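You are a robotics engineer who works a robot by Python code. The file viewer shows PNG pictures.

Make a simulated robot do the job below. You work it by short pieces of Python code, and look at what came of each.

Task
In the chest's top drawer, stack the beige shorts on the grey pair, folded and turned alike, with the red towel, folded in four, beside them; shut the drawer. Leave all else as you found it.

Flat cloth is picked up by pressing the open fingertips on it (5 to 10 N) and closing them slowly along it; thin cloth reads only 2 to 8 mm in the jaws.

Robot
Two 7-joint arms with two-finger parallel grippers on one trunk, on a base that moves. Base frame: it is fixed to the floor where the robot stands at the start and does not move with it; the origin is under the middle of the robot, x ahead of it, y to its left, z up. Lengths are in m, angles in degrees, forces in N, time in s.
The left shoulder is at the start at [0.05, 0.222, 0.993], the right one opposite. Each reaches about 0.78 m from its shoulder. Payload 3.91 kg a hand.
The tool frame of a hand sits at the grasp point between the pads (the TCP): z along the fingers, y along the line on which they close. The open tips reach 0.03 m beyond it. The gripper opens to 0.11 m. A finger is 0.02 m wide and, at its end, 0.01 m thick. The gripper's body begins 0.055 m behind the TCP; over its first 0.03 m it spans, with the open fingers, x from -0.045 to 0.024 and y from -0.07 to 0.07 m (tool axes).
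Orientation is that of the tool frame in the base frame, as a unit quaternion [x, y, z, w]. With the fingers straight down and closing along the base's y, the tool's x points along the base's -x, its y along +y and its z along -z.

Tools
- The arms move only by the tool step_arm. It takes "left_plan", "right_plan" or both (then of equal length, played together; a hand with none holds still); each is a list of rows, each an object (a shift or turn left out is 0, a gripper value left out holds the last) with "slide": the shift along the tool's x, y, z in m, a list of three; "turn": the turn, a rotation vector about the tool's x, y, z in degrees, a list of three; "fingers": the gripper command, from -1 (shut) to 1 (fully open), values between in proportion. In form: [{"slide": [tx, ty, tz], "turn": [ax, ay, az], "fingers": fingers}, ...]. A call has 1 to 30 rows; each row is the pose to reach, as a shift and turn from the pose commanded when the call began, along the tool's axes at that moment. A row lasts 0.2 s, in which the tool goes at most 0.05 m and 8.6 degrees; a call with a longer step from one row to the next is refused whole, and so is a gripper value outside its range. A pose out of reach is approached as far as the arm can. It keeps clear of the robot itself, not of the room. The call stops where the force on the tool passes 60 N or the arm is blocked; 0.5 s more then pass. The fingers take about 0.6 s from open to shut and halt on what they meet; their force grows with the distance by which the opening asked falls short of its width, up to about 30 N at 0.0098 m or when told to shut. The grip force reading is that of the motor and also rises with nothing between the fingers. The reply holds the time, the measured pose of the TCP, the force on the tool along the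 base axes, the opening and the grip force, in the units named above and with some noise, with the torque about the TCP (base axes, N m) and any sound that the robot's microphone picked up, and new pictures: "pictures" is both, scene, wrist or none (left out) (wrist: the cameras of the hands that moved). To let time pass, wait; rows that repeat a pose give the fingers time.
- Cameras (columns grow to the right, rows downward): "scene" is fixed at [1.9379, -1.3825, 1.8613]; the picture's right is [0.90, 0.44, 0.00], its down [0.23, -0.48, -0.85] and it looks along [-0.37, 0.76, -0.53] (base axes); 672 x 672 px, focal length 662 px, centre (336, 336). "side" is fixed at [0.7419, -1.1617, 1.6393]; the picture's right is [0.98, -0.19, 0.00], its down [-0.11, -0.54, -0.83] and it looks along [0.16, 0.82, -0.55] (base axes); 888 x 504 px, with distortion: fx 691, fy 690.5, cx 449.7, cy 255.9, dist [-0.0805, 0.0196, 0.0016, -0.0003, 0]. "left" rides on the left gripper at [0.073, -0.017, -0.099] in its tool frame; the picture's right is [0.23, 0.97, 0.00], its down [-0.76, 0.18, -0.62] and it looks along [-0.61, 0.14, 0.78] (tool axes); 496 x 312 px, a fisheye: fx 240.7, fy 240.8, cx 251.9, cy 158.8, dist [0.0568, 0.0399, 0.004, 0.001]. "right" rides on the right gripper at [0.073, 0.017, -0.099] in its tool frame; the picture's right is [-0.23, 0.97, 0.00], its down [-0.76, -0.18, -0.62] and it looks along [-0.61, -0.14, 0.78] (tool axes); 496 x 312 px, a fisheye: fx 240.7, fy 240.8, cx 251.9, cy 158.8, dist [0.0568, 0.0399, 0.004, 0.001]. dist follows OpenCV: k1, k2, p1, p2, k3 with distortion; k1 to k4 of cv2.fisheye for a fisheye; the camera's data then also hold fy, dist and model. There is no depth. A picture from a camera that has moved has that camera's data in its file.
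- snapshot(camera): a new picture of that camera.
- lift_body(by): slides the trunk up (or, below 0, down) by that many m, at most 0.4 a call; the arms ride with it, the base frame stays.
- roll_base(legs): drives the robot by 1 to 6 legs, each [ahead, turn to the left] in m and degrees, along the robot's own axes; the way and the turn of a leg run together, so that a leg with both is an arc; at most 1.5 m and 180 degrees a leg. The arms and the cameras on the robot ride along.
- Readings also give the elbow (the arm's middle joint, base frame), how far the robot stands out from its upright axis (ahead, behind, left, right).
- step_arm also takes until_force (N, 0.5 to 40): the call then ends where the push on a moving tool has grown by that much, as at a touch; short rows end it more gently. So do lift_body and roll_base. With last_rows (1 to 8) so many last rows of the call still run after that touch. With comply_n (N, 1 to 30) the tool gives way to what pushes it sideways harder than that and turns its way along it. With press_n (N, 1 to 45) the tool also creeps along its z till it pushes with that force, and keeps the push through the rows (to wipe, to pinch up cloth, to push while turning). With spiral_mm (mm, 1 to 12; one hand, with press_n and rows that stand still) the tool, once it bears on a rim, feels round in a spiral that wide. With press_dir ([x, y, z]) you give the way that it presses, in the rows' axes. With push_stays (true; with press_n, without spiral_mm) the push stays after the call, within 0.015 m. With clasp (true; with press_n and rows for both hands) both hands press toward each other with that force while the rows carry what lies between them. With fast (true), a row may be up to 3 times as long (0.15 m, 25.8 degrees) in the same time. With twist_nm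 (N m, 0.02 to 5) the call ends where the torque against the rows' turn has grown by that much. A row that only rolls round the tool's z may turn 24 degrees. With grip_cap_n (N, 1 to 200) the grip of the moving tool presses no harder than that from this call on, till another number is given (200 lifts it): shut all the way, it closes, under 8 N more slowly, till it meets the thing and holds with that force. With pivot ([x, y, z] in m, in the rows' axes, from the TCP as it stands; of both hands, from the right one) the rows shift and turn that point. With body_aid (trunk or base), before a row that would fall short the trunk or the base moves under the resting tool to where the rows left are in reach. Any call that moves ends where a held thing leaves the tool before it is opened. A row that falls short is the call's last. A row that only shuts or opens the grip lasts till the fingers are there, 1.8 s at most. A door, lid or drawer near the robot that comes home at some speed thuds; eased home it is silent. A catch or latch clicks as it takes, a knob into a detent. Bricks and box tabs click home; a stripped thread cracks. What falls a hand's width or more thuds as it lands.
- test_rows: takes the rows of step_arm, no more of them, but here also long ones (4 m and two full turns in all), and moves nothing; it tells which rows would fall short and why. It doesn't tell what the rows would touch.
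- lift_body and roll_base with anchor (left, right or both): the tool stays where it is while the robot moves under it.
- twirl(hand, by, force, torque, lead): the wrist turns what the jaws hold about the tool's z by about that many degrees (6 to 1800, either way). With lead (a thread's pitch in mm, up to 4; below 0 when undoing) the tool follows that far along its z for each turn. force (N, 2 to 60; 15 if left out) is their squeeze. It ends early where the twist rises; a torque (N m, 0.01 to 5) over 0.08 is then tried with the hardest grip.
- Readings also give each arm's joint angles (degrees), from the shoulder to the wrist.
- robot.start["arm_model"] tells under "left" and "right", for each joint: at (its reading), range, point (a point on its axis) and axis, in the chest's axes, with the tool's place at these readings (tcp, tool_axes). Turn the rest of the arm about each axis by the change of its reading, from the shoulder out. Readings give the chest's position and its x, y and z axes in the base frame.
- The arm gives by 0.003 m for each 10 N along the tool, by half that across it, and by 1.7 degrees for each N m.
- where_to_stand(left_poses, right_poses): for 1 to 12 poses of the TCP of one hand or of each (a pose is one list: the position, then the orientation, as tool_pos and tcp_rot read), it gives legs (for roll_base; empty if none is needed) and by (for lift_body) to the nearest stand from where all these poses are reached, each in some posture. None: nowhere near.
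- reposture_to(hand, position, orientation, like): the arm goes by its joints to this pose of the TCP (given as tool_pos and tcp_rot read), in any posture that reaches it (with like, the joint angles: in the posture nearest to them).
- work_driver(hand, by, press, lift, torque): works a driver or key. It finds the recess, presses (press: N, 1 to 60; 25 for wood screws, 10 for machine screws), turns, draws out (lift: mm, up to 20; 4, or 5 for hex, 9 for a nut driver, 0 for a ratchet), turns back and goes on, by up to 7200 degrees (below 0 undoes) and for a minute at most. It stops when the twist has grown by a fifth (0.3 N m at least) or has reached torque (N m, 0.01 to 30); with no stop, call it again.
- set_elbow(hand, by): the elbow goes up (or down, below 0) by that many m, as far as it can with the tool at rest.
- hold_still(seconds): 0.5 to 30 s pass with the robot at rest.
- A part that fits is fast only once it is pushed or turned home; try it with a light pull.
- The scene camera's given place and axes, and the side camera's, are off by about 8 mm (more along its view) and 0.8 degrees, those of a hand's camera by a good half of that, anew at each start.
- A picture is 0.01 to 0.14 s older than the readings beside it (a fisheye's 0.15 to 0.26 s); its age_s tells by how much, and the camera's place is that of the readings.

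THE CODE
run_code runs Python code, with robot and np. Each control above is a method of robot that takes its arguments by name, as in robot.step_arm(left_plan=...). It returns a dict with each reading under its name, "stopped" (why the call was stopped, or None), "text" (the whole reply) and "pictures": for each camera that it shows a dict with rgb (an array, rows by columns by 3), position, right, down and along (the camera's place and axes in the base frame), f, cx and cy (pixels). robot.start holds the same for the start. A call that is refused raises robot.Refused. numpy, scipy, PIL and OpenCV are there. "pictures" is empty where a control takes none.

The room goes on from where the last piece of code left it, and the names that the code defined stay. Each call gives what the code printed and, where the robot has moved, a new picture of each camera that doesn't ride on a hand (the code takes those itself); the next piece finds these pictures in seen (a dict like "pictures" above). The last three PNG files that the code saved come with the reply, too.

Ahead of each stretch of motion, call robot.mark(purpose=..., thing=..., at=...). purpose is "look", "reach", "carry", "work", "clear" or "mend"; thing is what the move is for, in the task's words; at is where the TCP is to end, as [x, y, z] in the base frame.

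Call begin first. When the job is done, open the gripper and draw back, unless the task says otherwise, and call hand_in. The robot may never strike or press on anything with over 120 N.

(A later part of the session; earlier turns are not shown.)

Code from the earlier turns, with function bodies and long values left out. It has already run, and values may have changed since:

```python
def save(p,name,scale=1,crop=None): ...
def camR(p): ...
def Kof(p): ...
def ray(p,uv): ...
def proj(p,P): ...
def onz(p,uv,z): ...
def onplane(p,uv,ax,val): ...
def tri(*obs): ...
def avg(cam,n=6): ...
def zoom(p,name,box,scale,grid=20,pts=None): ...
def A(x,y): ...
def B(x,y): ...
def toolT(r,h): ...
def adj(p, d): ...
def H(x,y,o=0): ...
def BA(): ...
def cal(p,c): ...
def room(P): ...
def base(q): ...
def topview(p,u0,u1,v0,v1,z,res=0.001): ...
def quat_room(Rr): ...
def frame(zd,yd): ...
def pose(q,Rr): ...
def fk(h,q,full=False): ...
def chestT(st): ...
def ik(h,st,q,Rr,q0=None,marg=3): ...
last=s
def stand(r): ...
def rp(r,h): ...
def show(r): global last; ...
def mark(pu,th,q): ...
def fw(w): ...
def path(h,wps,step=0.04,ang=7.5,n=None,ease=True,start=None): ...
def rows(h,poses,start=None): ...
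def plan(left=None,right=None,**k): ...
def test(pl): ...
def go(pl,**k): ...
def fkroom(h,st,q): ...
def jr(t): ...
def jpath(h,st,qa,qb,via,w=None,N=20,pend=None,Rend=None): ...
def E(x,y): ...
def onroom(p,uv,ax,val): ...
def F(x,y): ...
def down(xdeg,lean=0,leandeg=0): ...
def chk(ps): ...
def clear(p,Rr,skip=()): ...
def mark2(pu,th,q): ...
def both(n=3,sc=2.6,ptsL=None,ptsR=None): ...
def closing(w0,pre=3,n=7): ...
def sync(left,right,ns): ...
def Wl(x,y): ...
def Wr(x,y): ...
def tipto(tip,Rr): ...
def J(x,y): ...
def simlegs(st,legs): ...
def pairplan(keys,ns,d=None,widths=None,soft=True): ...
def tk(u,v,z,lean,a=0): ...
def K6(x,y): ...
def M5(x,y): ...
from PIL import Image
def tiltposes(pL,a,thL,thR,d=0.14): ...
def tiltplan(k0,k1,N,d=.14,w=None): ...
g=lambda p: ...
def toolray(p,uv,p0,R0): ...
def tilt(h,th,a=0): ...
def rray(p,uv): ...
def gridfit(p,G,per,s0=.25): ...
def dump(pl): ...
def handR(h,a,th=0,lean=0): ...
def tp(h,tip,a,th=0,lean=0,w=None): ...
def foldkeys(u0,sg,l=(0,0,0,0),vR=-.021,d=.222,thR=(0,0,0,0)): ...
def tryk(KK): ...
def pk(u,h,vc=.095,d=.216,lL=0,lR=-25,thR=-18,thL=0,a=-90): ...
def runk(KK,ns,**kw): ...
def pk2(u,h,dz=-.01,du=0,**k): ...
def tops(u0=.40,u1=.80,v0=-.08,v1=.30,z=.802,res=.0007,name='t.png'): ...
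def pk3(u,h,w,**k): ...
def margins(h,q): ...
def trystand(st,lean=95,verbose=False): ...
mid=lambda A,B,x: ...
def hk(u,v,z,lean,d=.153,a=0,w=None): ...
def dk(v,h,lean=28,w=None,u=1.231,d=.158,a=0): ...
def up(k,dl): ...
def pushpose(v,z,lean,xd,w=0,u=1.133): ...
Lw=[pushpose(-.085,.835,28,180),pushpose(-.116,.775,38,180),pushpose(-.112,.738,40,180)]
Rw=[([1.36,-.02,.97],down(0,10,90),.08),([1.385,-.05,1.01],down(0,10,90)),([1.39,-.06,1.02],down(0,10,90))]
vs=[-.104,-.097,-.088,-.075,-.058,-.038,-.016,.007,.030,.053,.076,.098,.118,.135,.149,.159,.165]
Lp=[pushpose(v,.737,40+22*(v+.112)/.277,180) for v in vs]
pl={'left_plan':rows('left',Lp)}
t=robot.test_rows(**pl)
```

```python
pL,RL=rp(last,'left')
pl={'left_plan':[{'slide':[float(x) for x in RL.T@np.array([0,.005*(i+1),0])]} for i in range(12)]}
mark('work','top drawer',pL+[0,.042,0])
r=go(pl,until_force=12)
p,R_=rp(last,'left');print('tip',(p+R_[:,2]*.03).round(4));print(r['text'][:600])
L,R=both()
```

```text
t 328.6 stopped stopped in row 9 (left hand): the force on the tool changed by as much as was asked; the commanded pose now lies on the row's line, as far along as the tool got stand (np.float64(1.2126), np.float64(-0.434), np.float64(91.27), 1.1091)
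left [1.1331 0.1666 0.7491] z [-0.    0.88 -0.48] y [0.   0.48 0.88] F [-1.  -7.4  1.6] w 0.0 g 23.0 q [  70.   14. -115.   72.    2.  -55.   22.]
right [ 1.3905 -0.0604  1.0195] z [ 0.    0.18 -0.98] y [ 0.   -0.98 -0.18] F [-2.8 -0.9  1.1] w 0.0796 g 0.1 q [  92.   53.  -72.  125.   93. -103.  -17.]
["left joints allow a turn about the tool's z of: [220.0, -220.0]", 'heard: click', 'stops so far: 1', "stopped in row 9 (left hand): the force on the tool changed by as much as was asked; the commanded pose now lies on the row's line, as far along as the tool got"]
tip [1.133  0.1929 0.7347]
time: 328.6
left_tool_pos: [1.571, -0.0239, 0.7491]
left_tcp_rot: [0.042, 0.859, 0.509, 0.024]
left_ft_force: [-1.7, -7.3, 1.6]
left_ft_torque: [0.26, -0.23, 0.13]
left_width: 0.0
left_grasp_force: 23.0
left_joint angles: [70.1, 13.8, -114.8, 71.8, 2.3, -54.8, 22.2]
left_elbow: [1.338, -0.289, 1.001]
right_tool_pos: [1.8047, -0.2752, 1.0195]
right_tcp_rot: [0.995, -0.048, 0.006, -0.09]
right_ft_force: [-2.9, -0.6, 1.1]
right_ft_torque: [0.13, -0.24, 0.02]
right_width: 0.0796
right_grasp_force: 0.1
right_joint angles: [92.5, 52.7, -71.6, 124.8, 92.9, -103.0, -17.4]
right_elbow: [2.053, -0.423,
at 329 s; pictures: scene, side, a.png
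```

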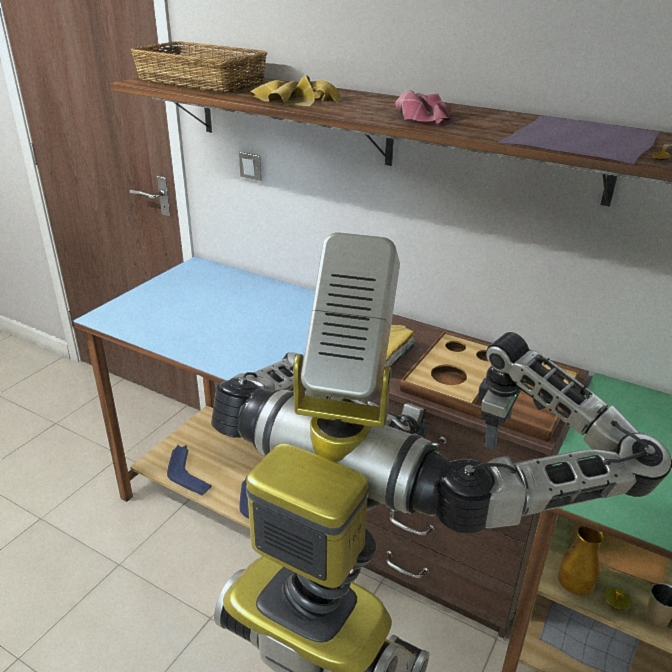

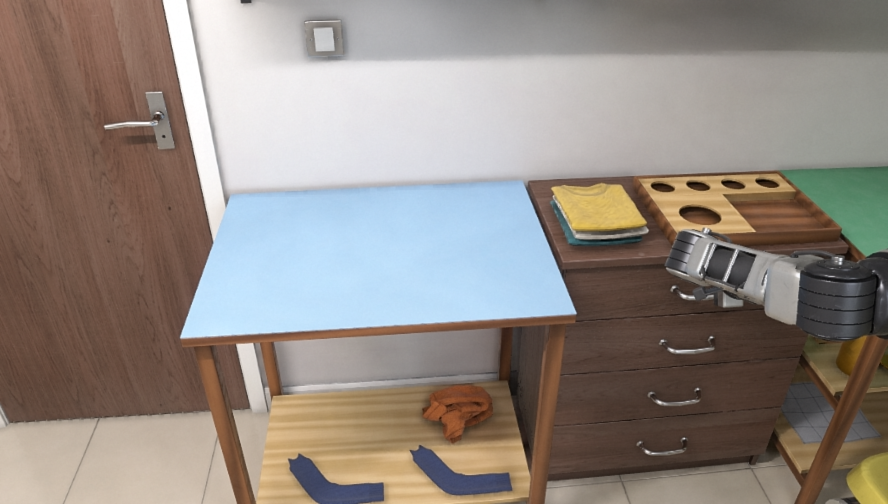

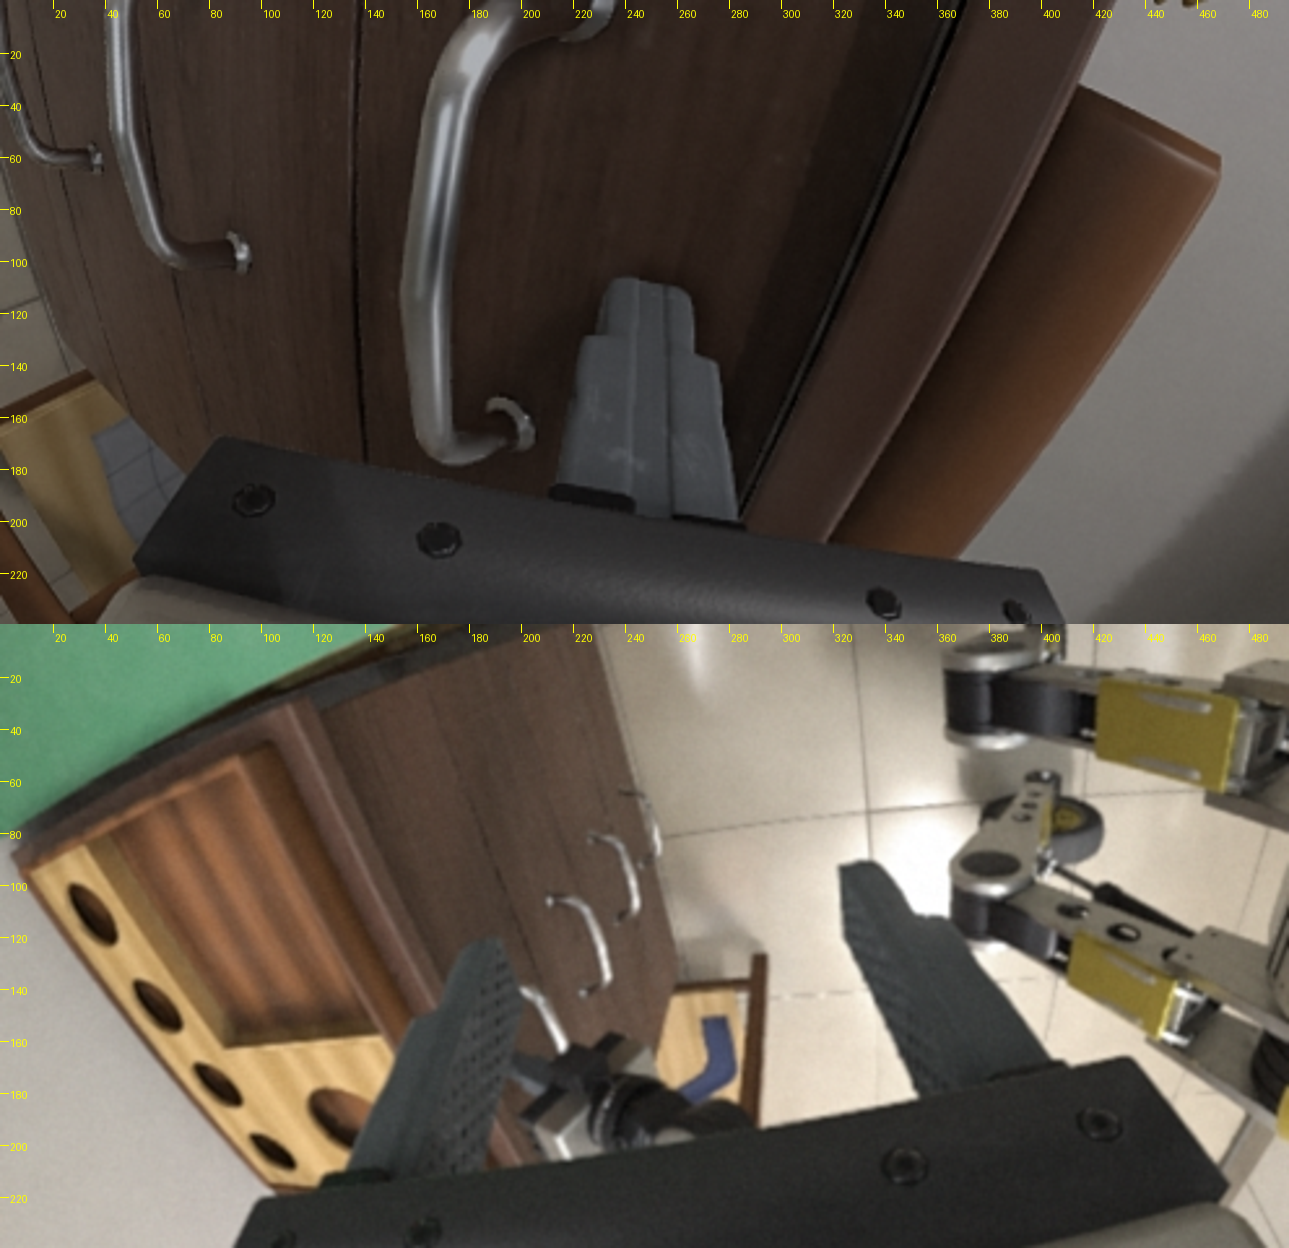

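```python
Lw=[pushpose(.12,.775,56,180,0,1.125),pushpose(-.04,.97,15,180,.08,1.04)]
pl=plan(left=Lw);D=dump(pl)
t=robot.test_rows(**pl);print(t['text'])
if 'every row' in t['text']:
    mark('clear','top drawer',Lw[-1][0]);r=go(pl)
ps=avg('side',6);pc=avg('scene',6)
s0=robot.start['pictures']['side']['rgb'];c0=robot.start['pictures']['scene']['rgb']
Image.fromarray(np.vstack([np.asarray(s0)[150:504,400:888],ps['rgb'][150:504,400:888]])).resize((976,1416),Image.BICUBIC).save('s.png')
Image.fromarray(np.hstack([np.asarray(c0),pc['rgb']])).save('c.png')
```

```text
left steps (np.float64(0.042), np.float64(6.4)) clear (0.003, 'chest')
every row is in reach
t 331.1 stopped None stand (np.float64(1.2125), np.float64(-0.4342), np.float64(91.27), 1.1095)
left [ 1.0405 -0.0469  0.9992] z [ 0.01  0.26 -0.96] y [0.   0.97 0.26] F [ 0.1  1.7 -2.2] w 0.0796 g 0.1 q [109.  49. -96. 124.  91. -86. -16.]
right [ 1.3903 -0.0601  1.0196] z [ 0.    0.18 -0.98] y [ 0.   -0.98 -0.18] F [-1.8 -0.3  1.9] w 0.0796 g 0.1 q [  92.   53.  -71.  125.   93. -103.  -17.]
["left joints allow a turn about the tool's z of: [150.0, -190.0]", 'stops so far: 1']
at 331 s; pictures: scene, side, s.png, c.png
```

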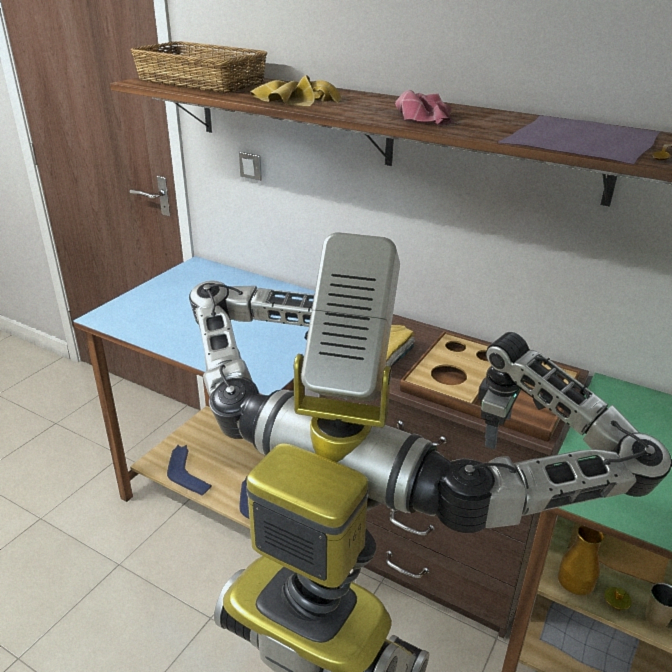

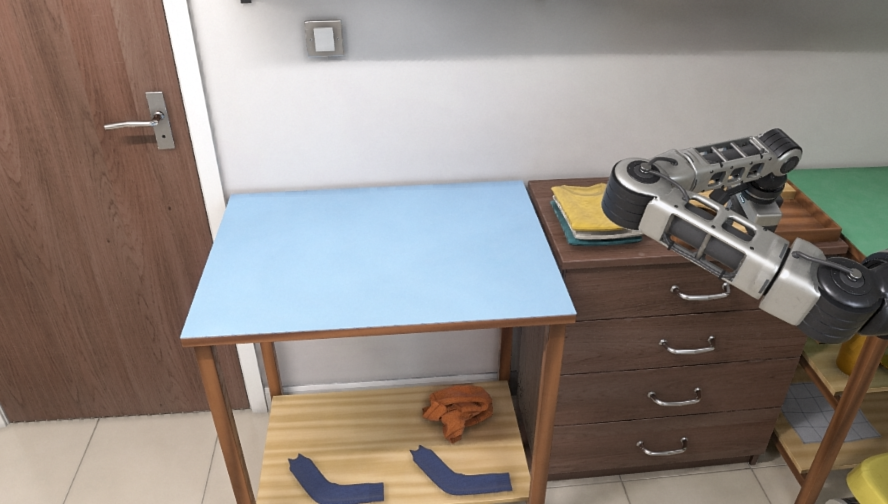

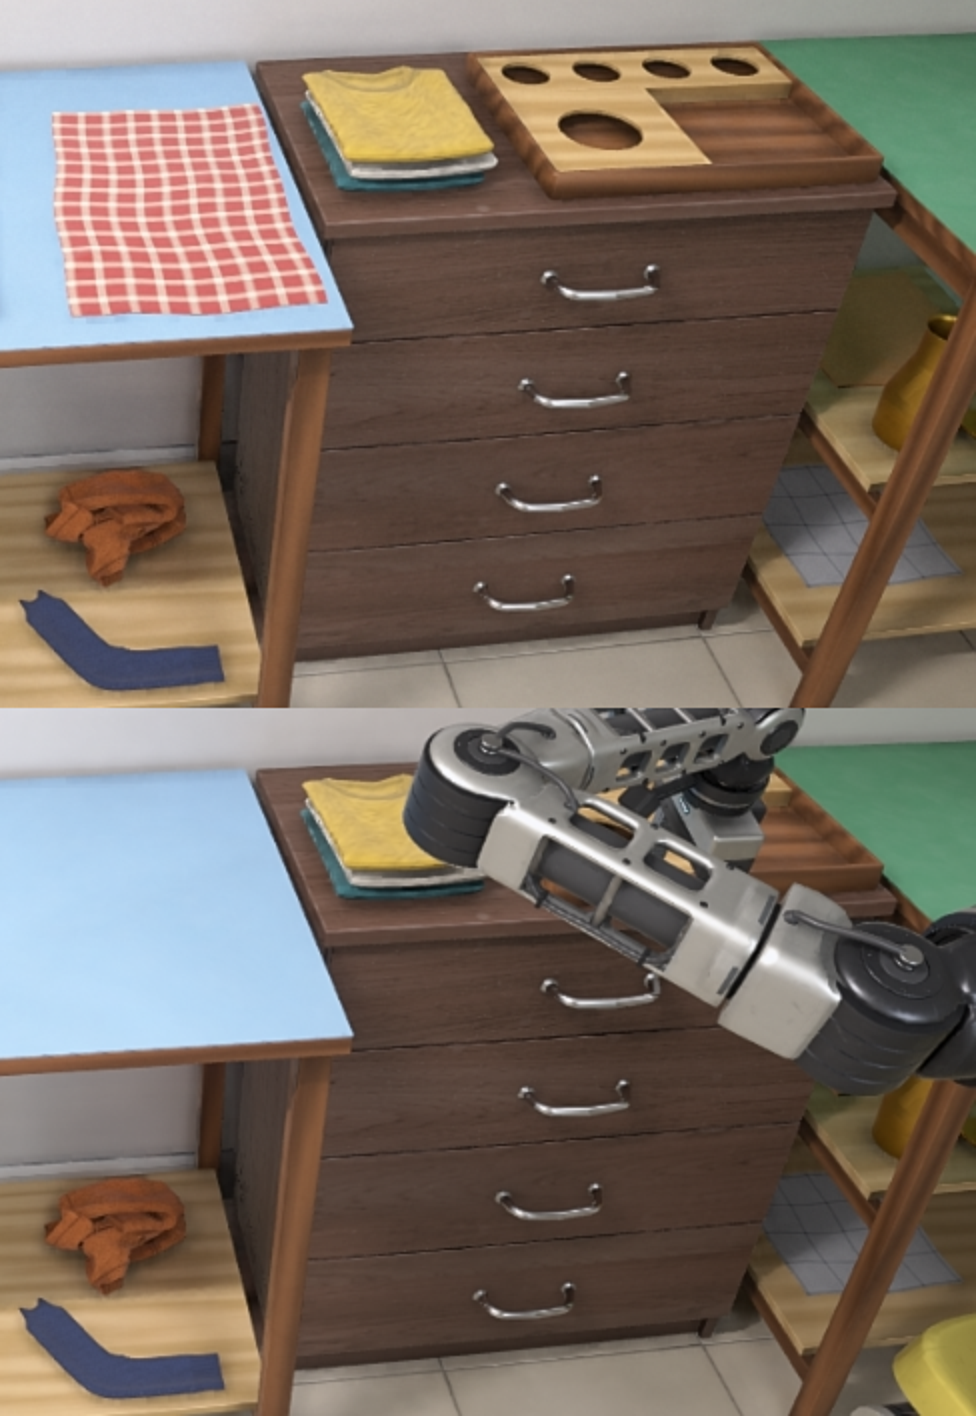

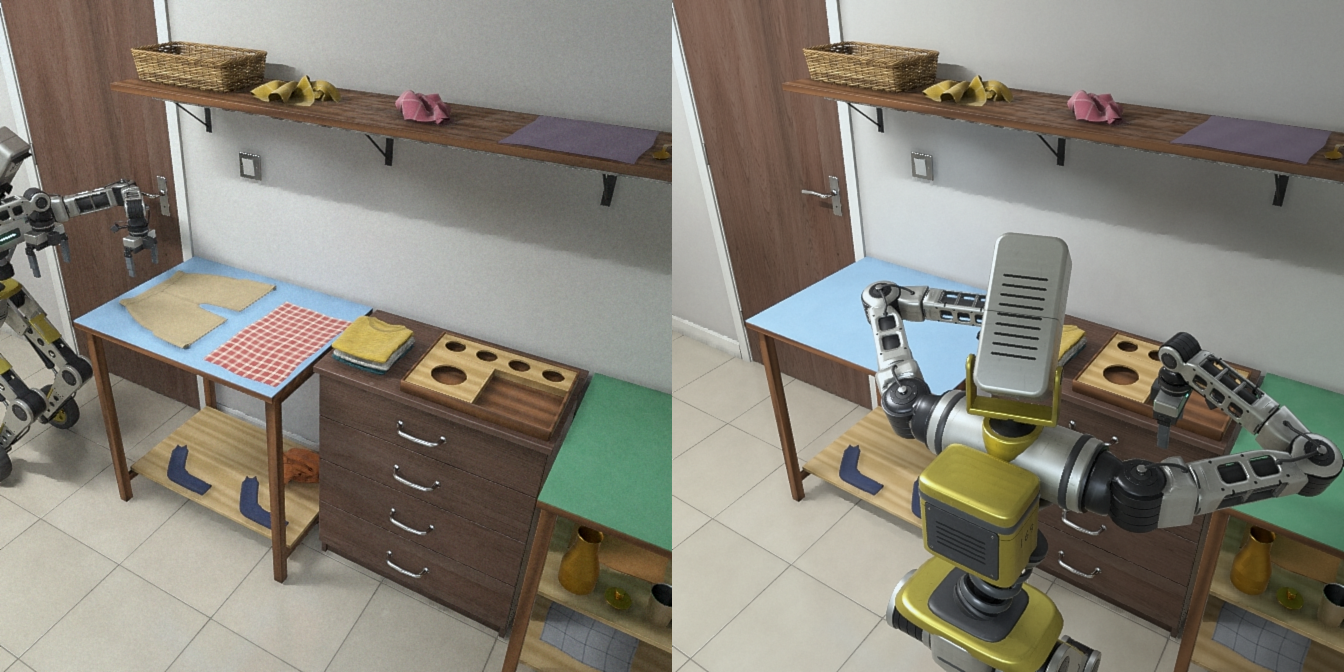

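Request:
hand_in()

```text
Handed in.
```

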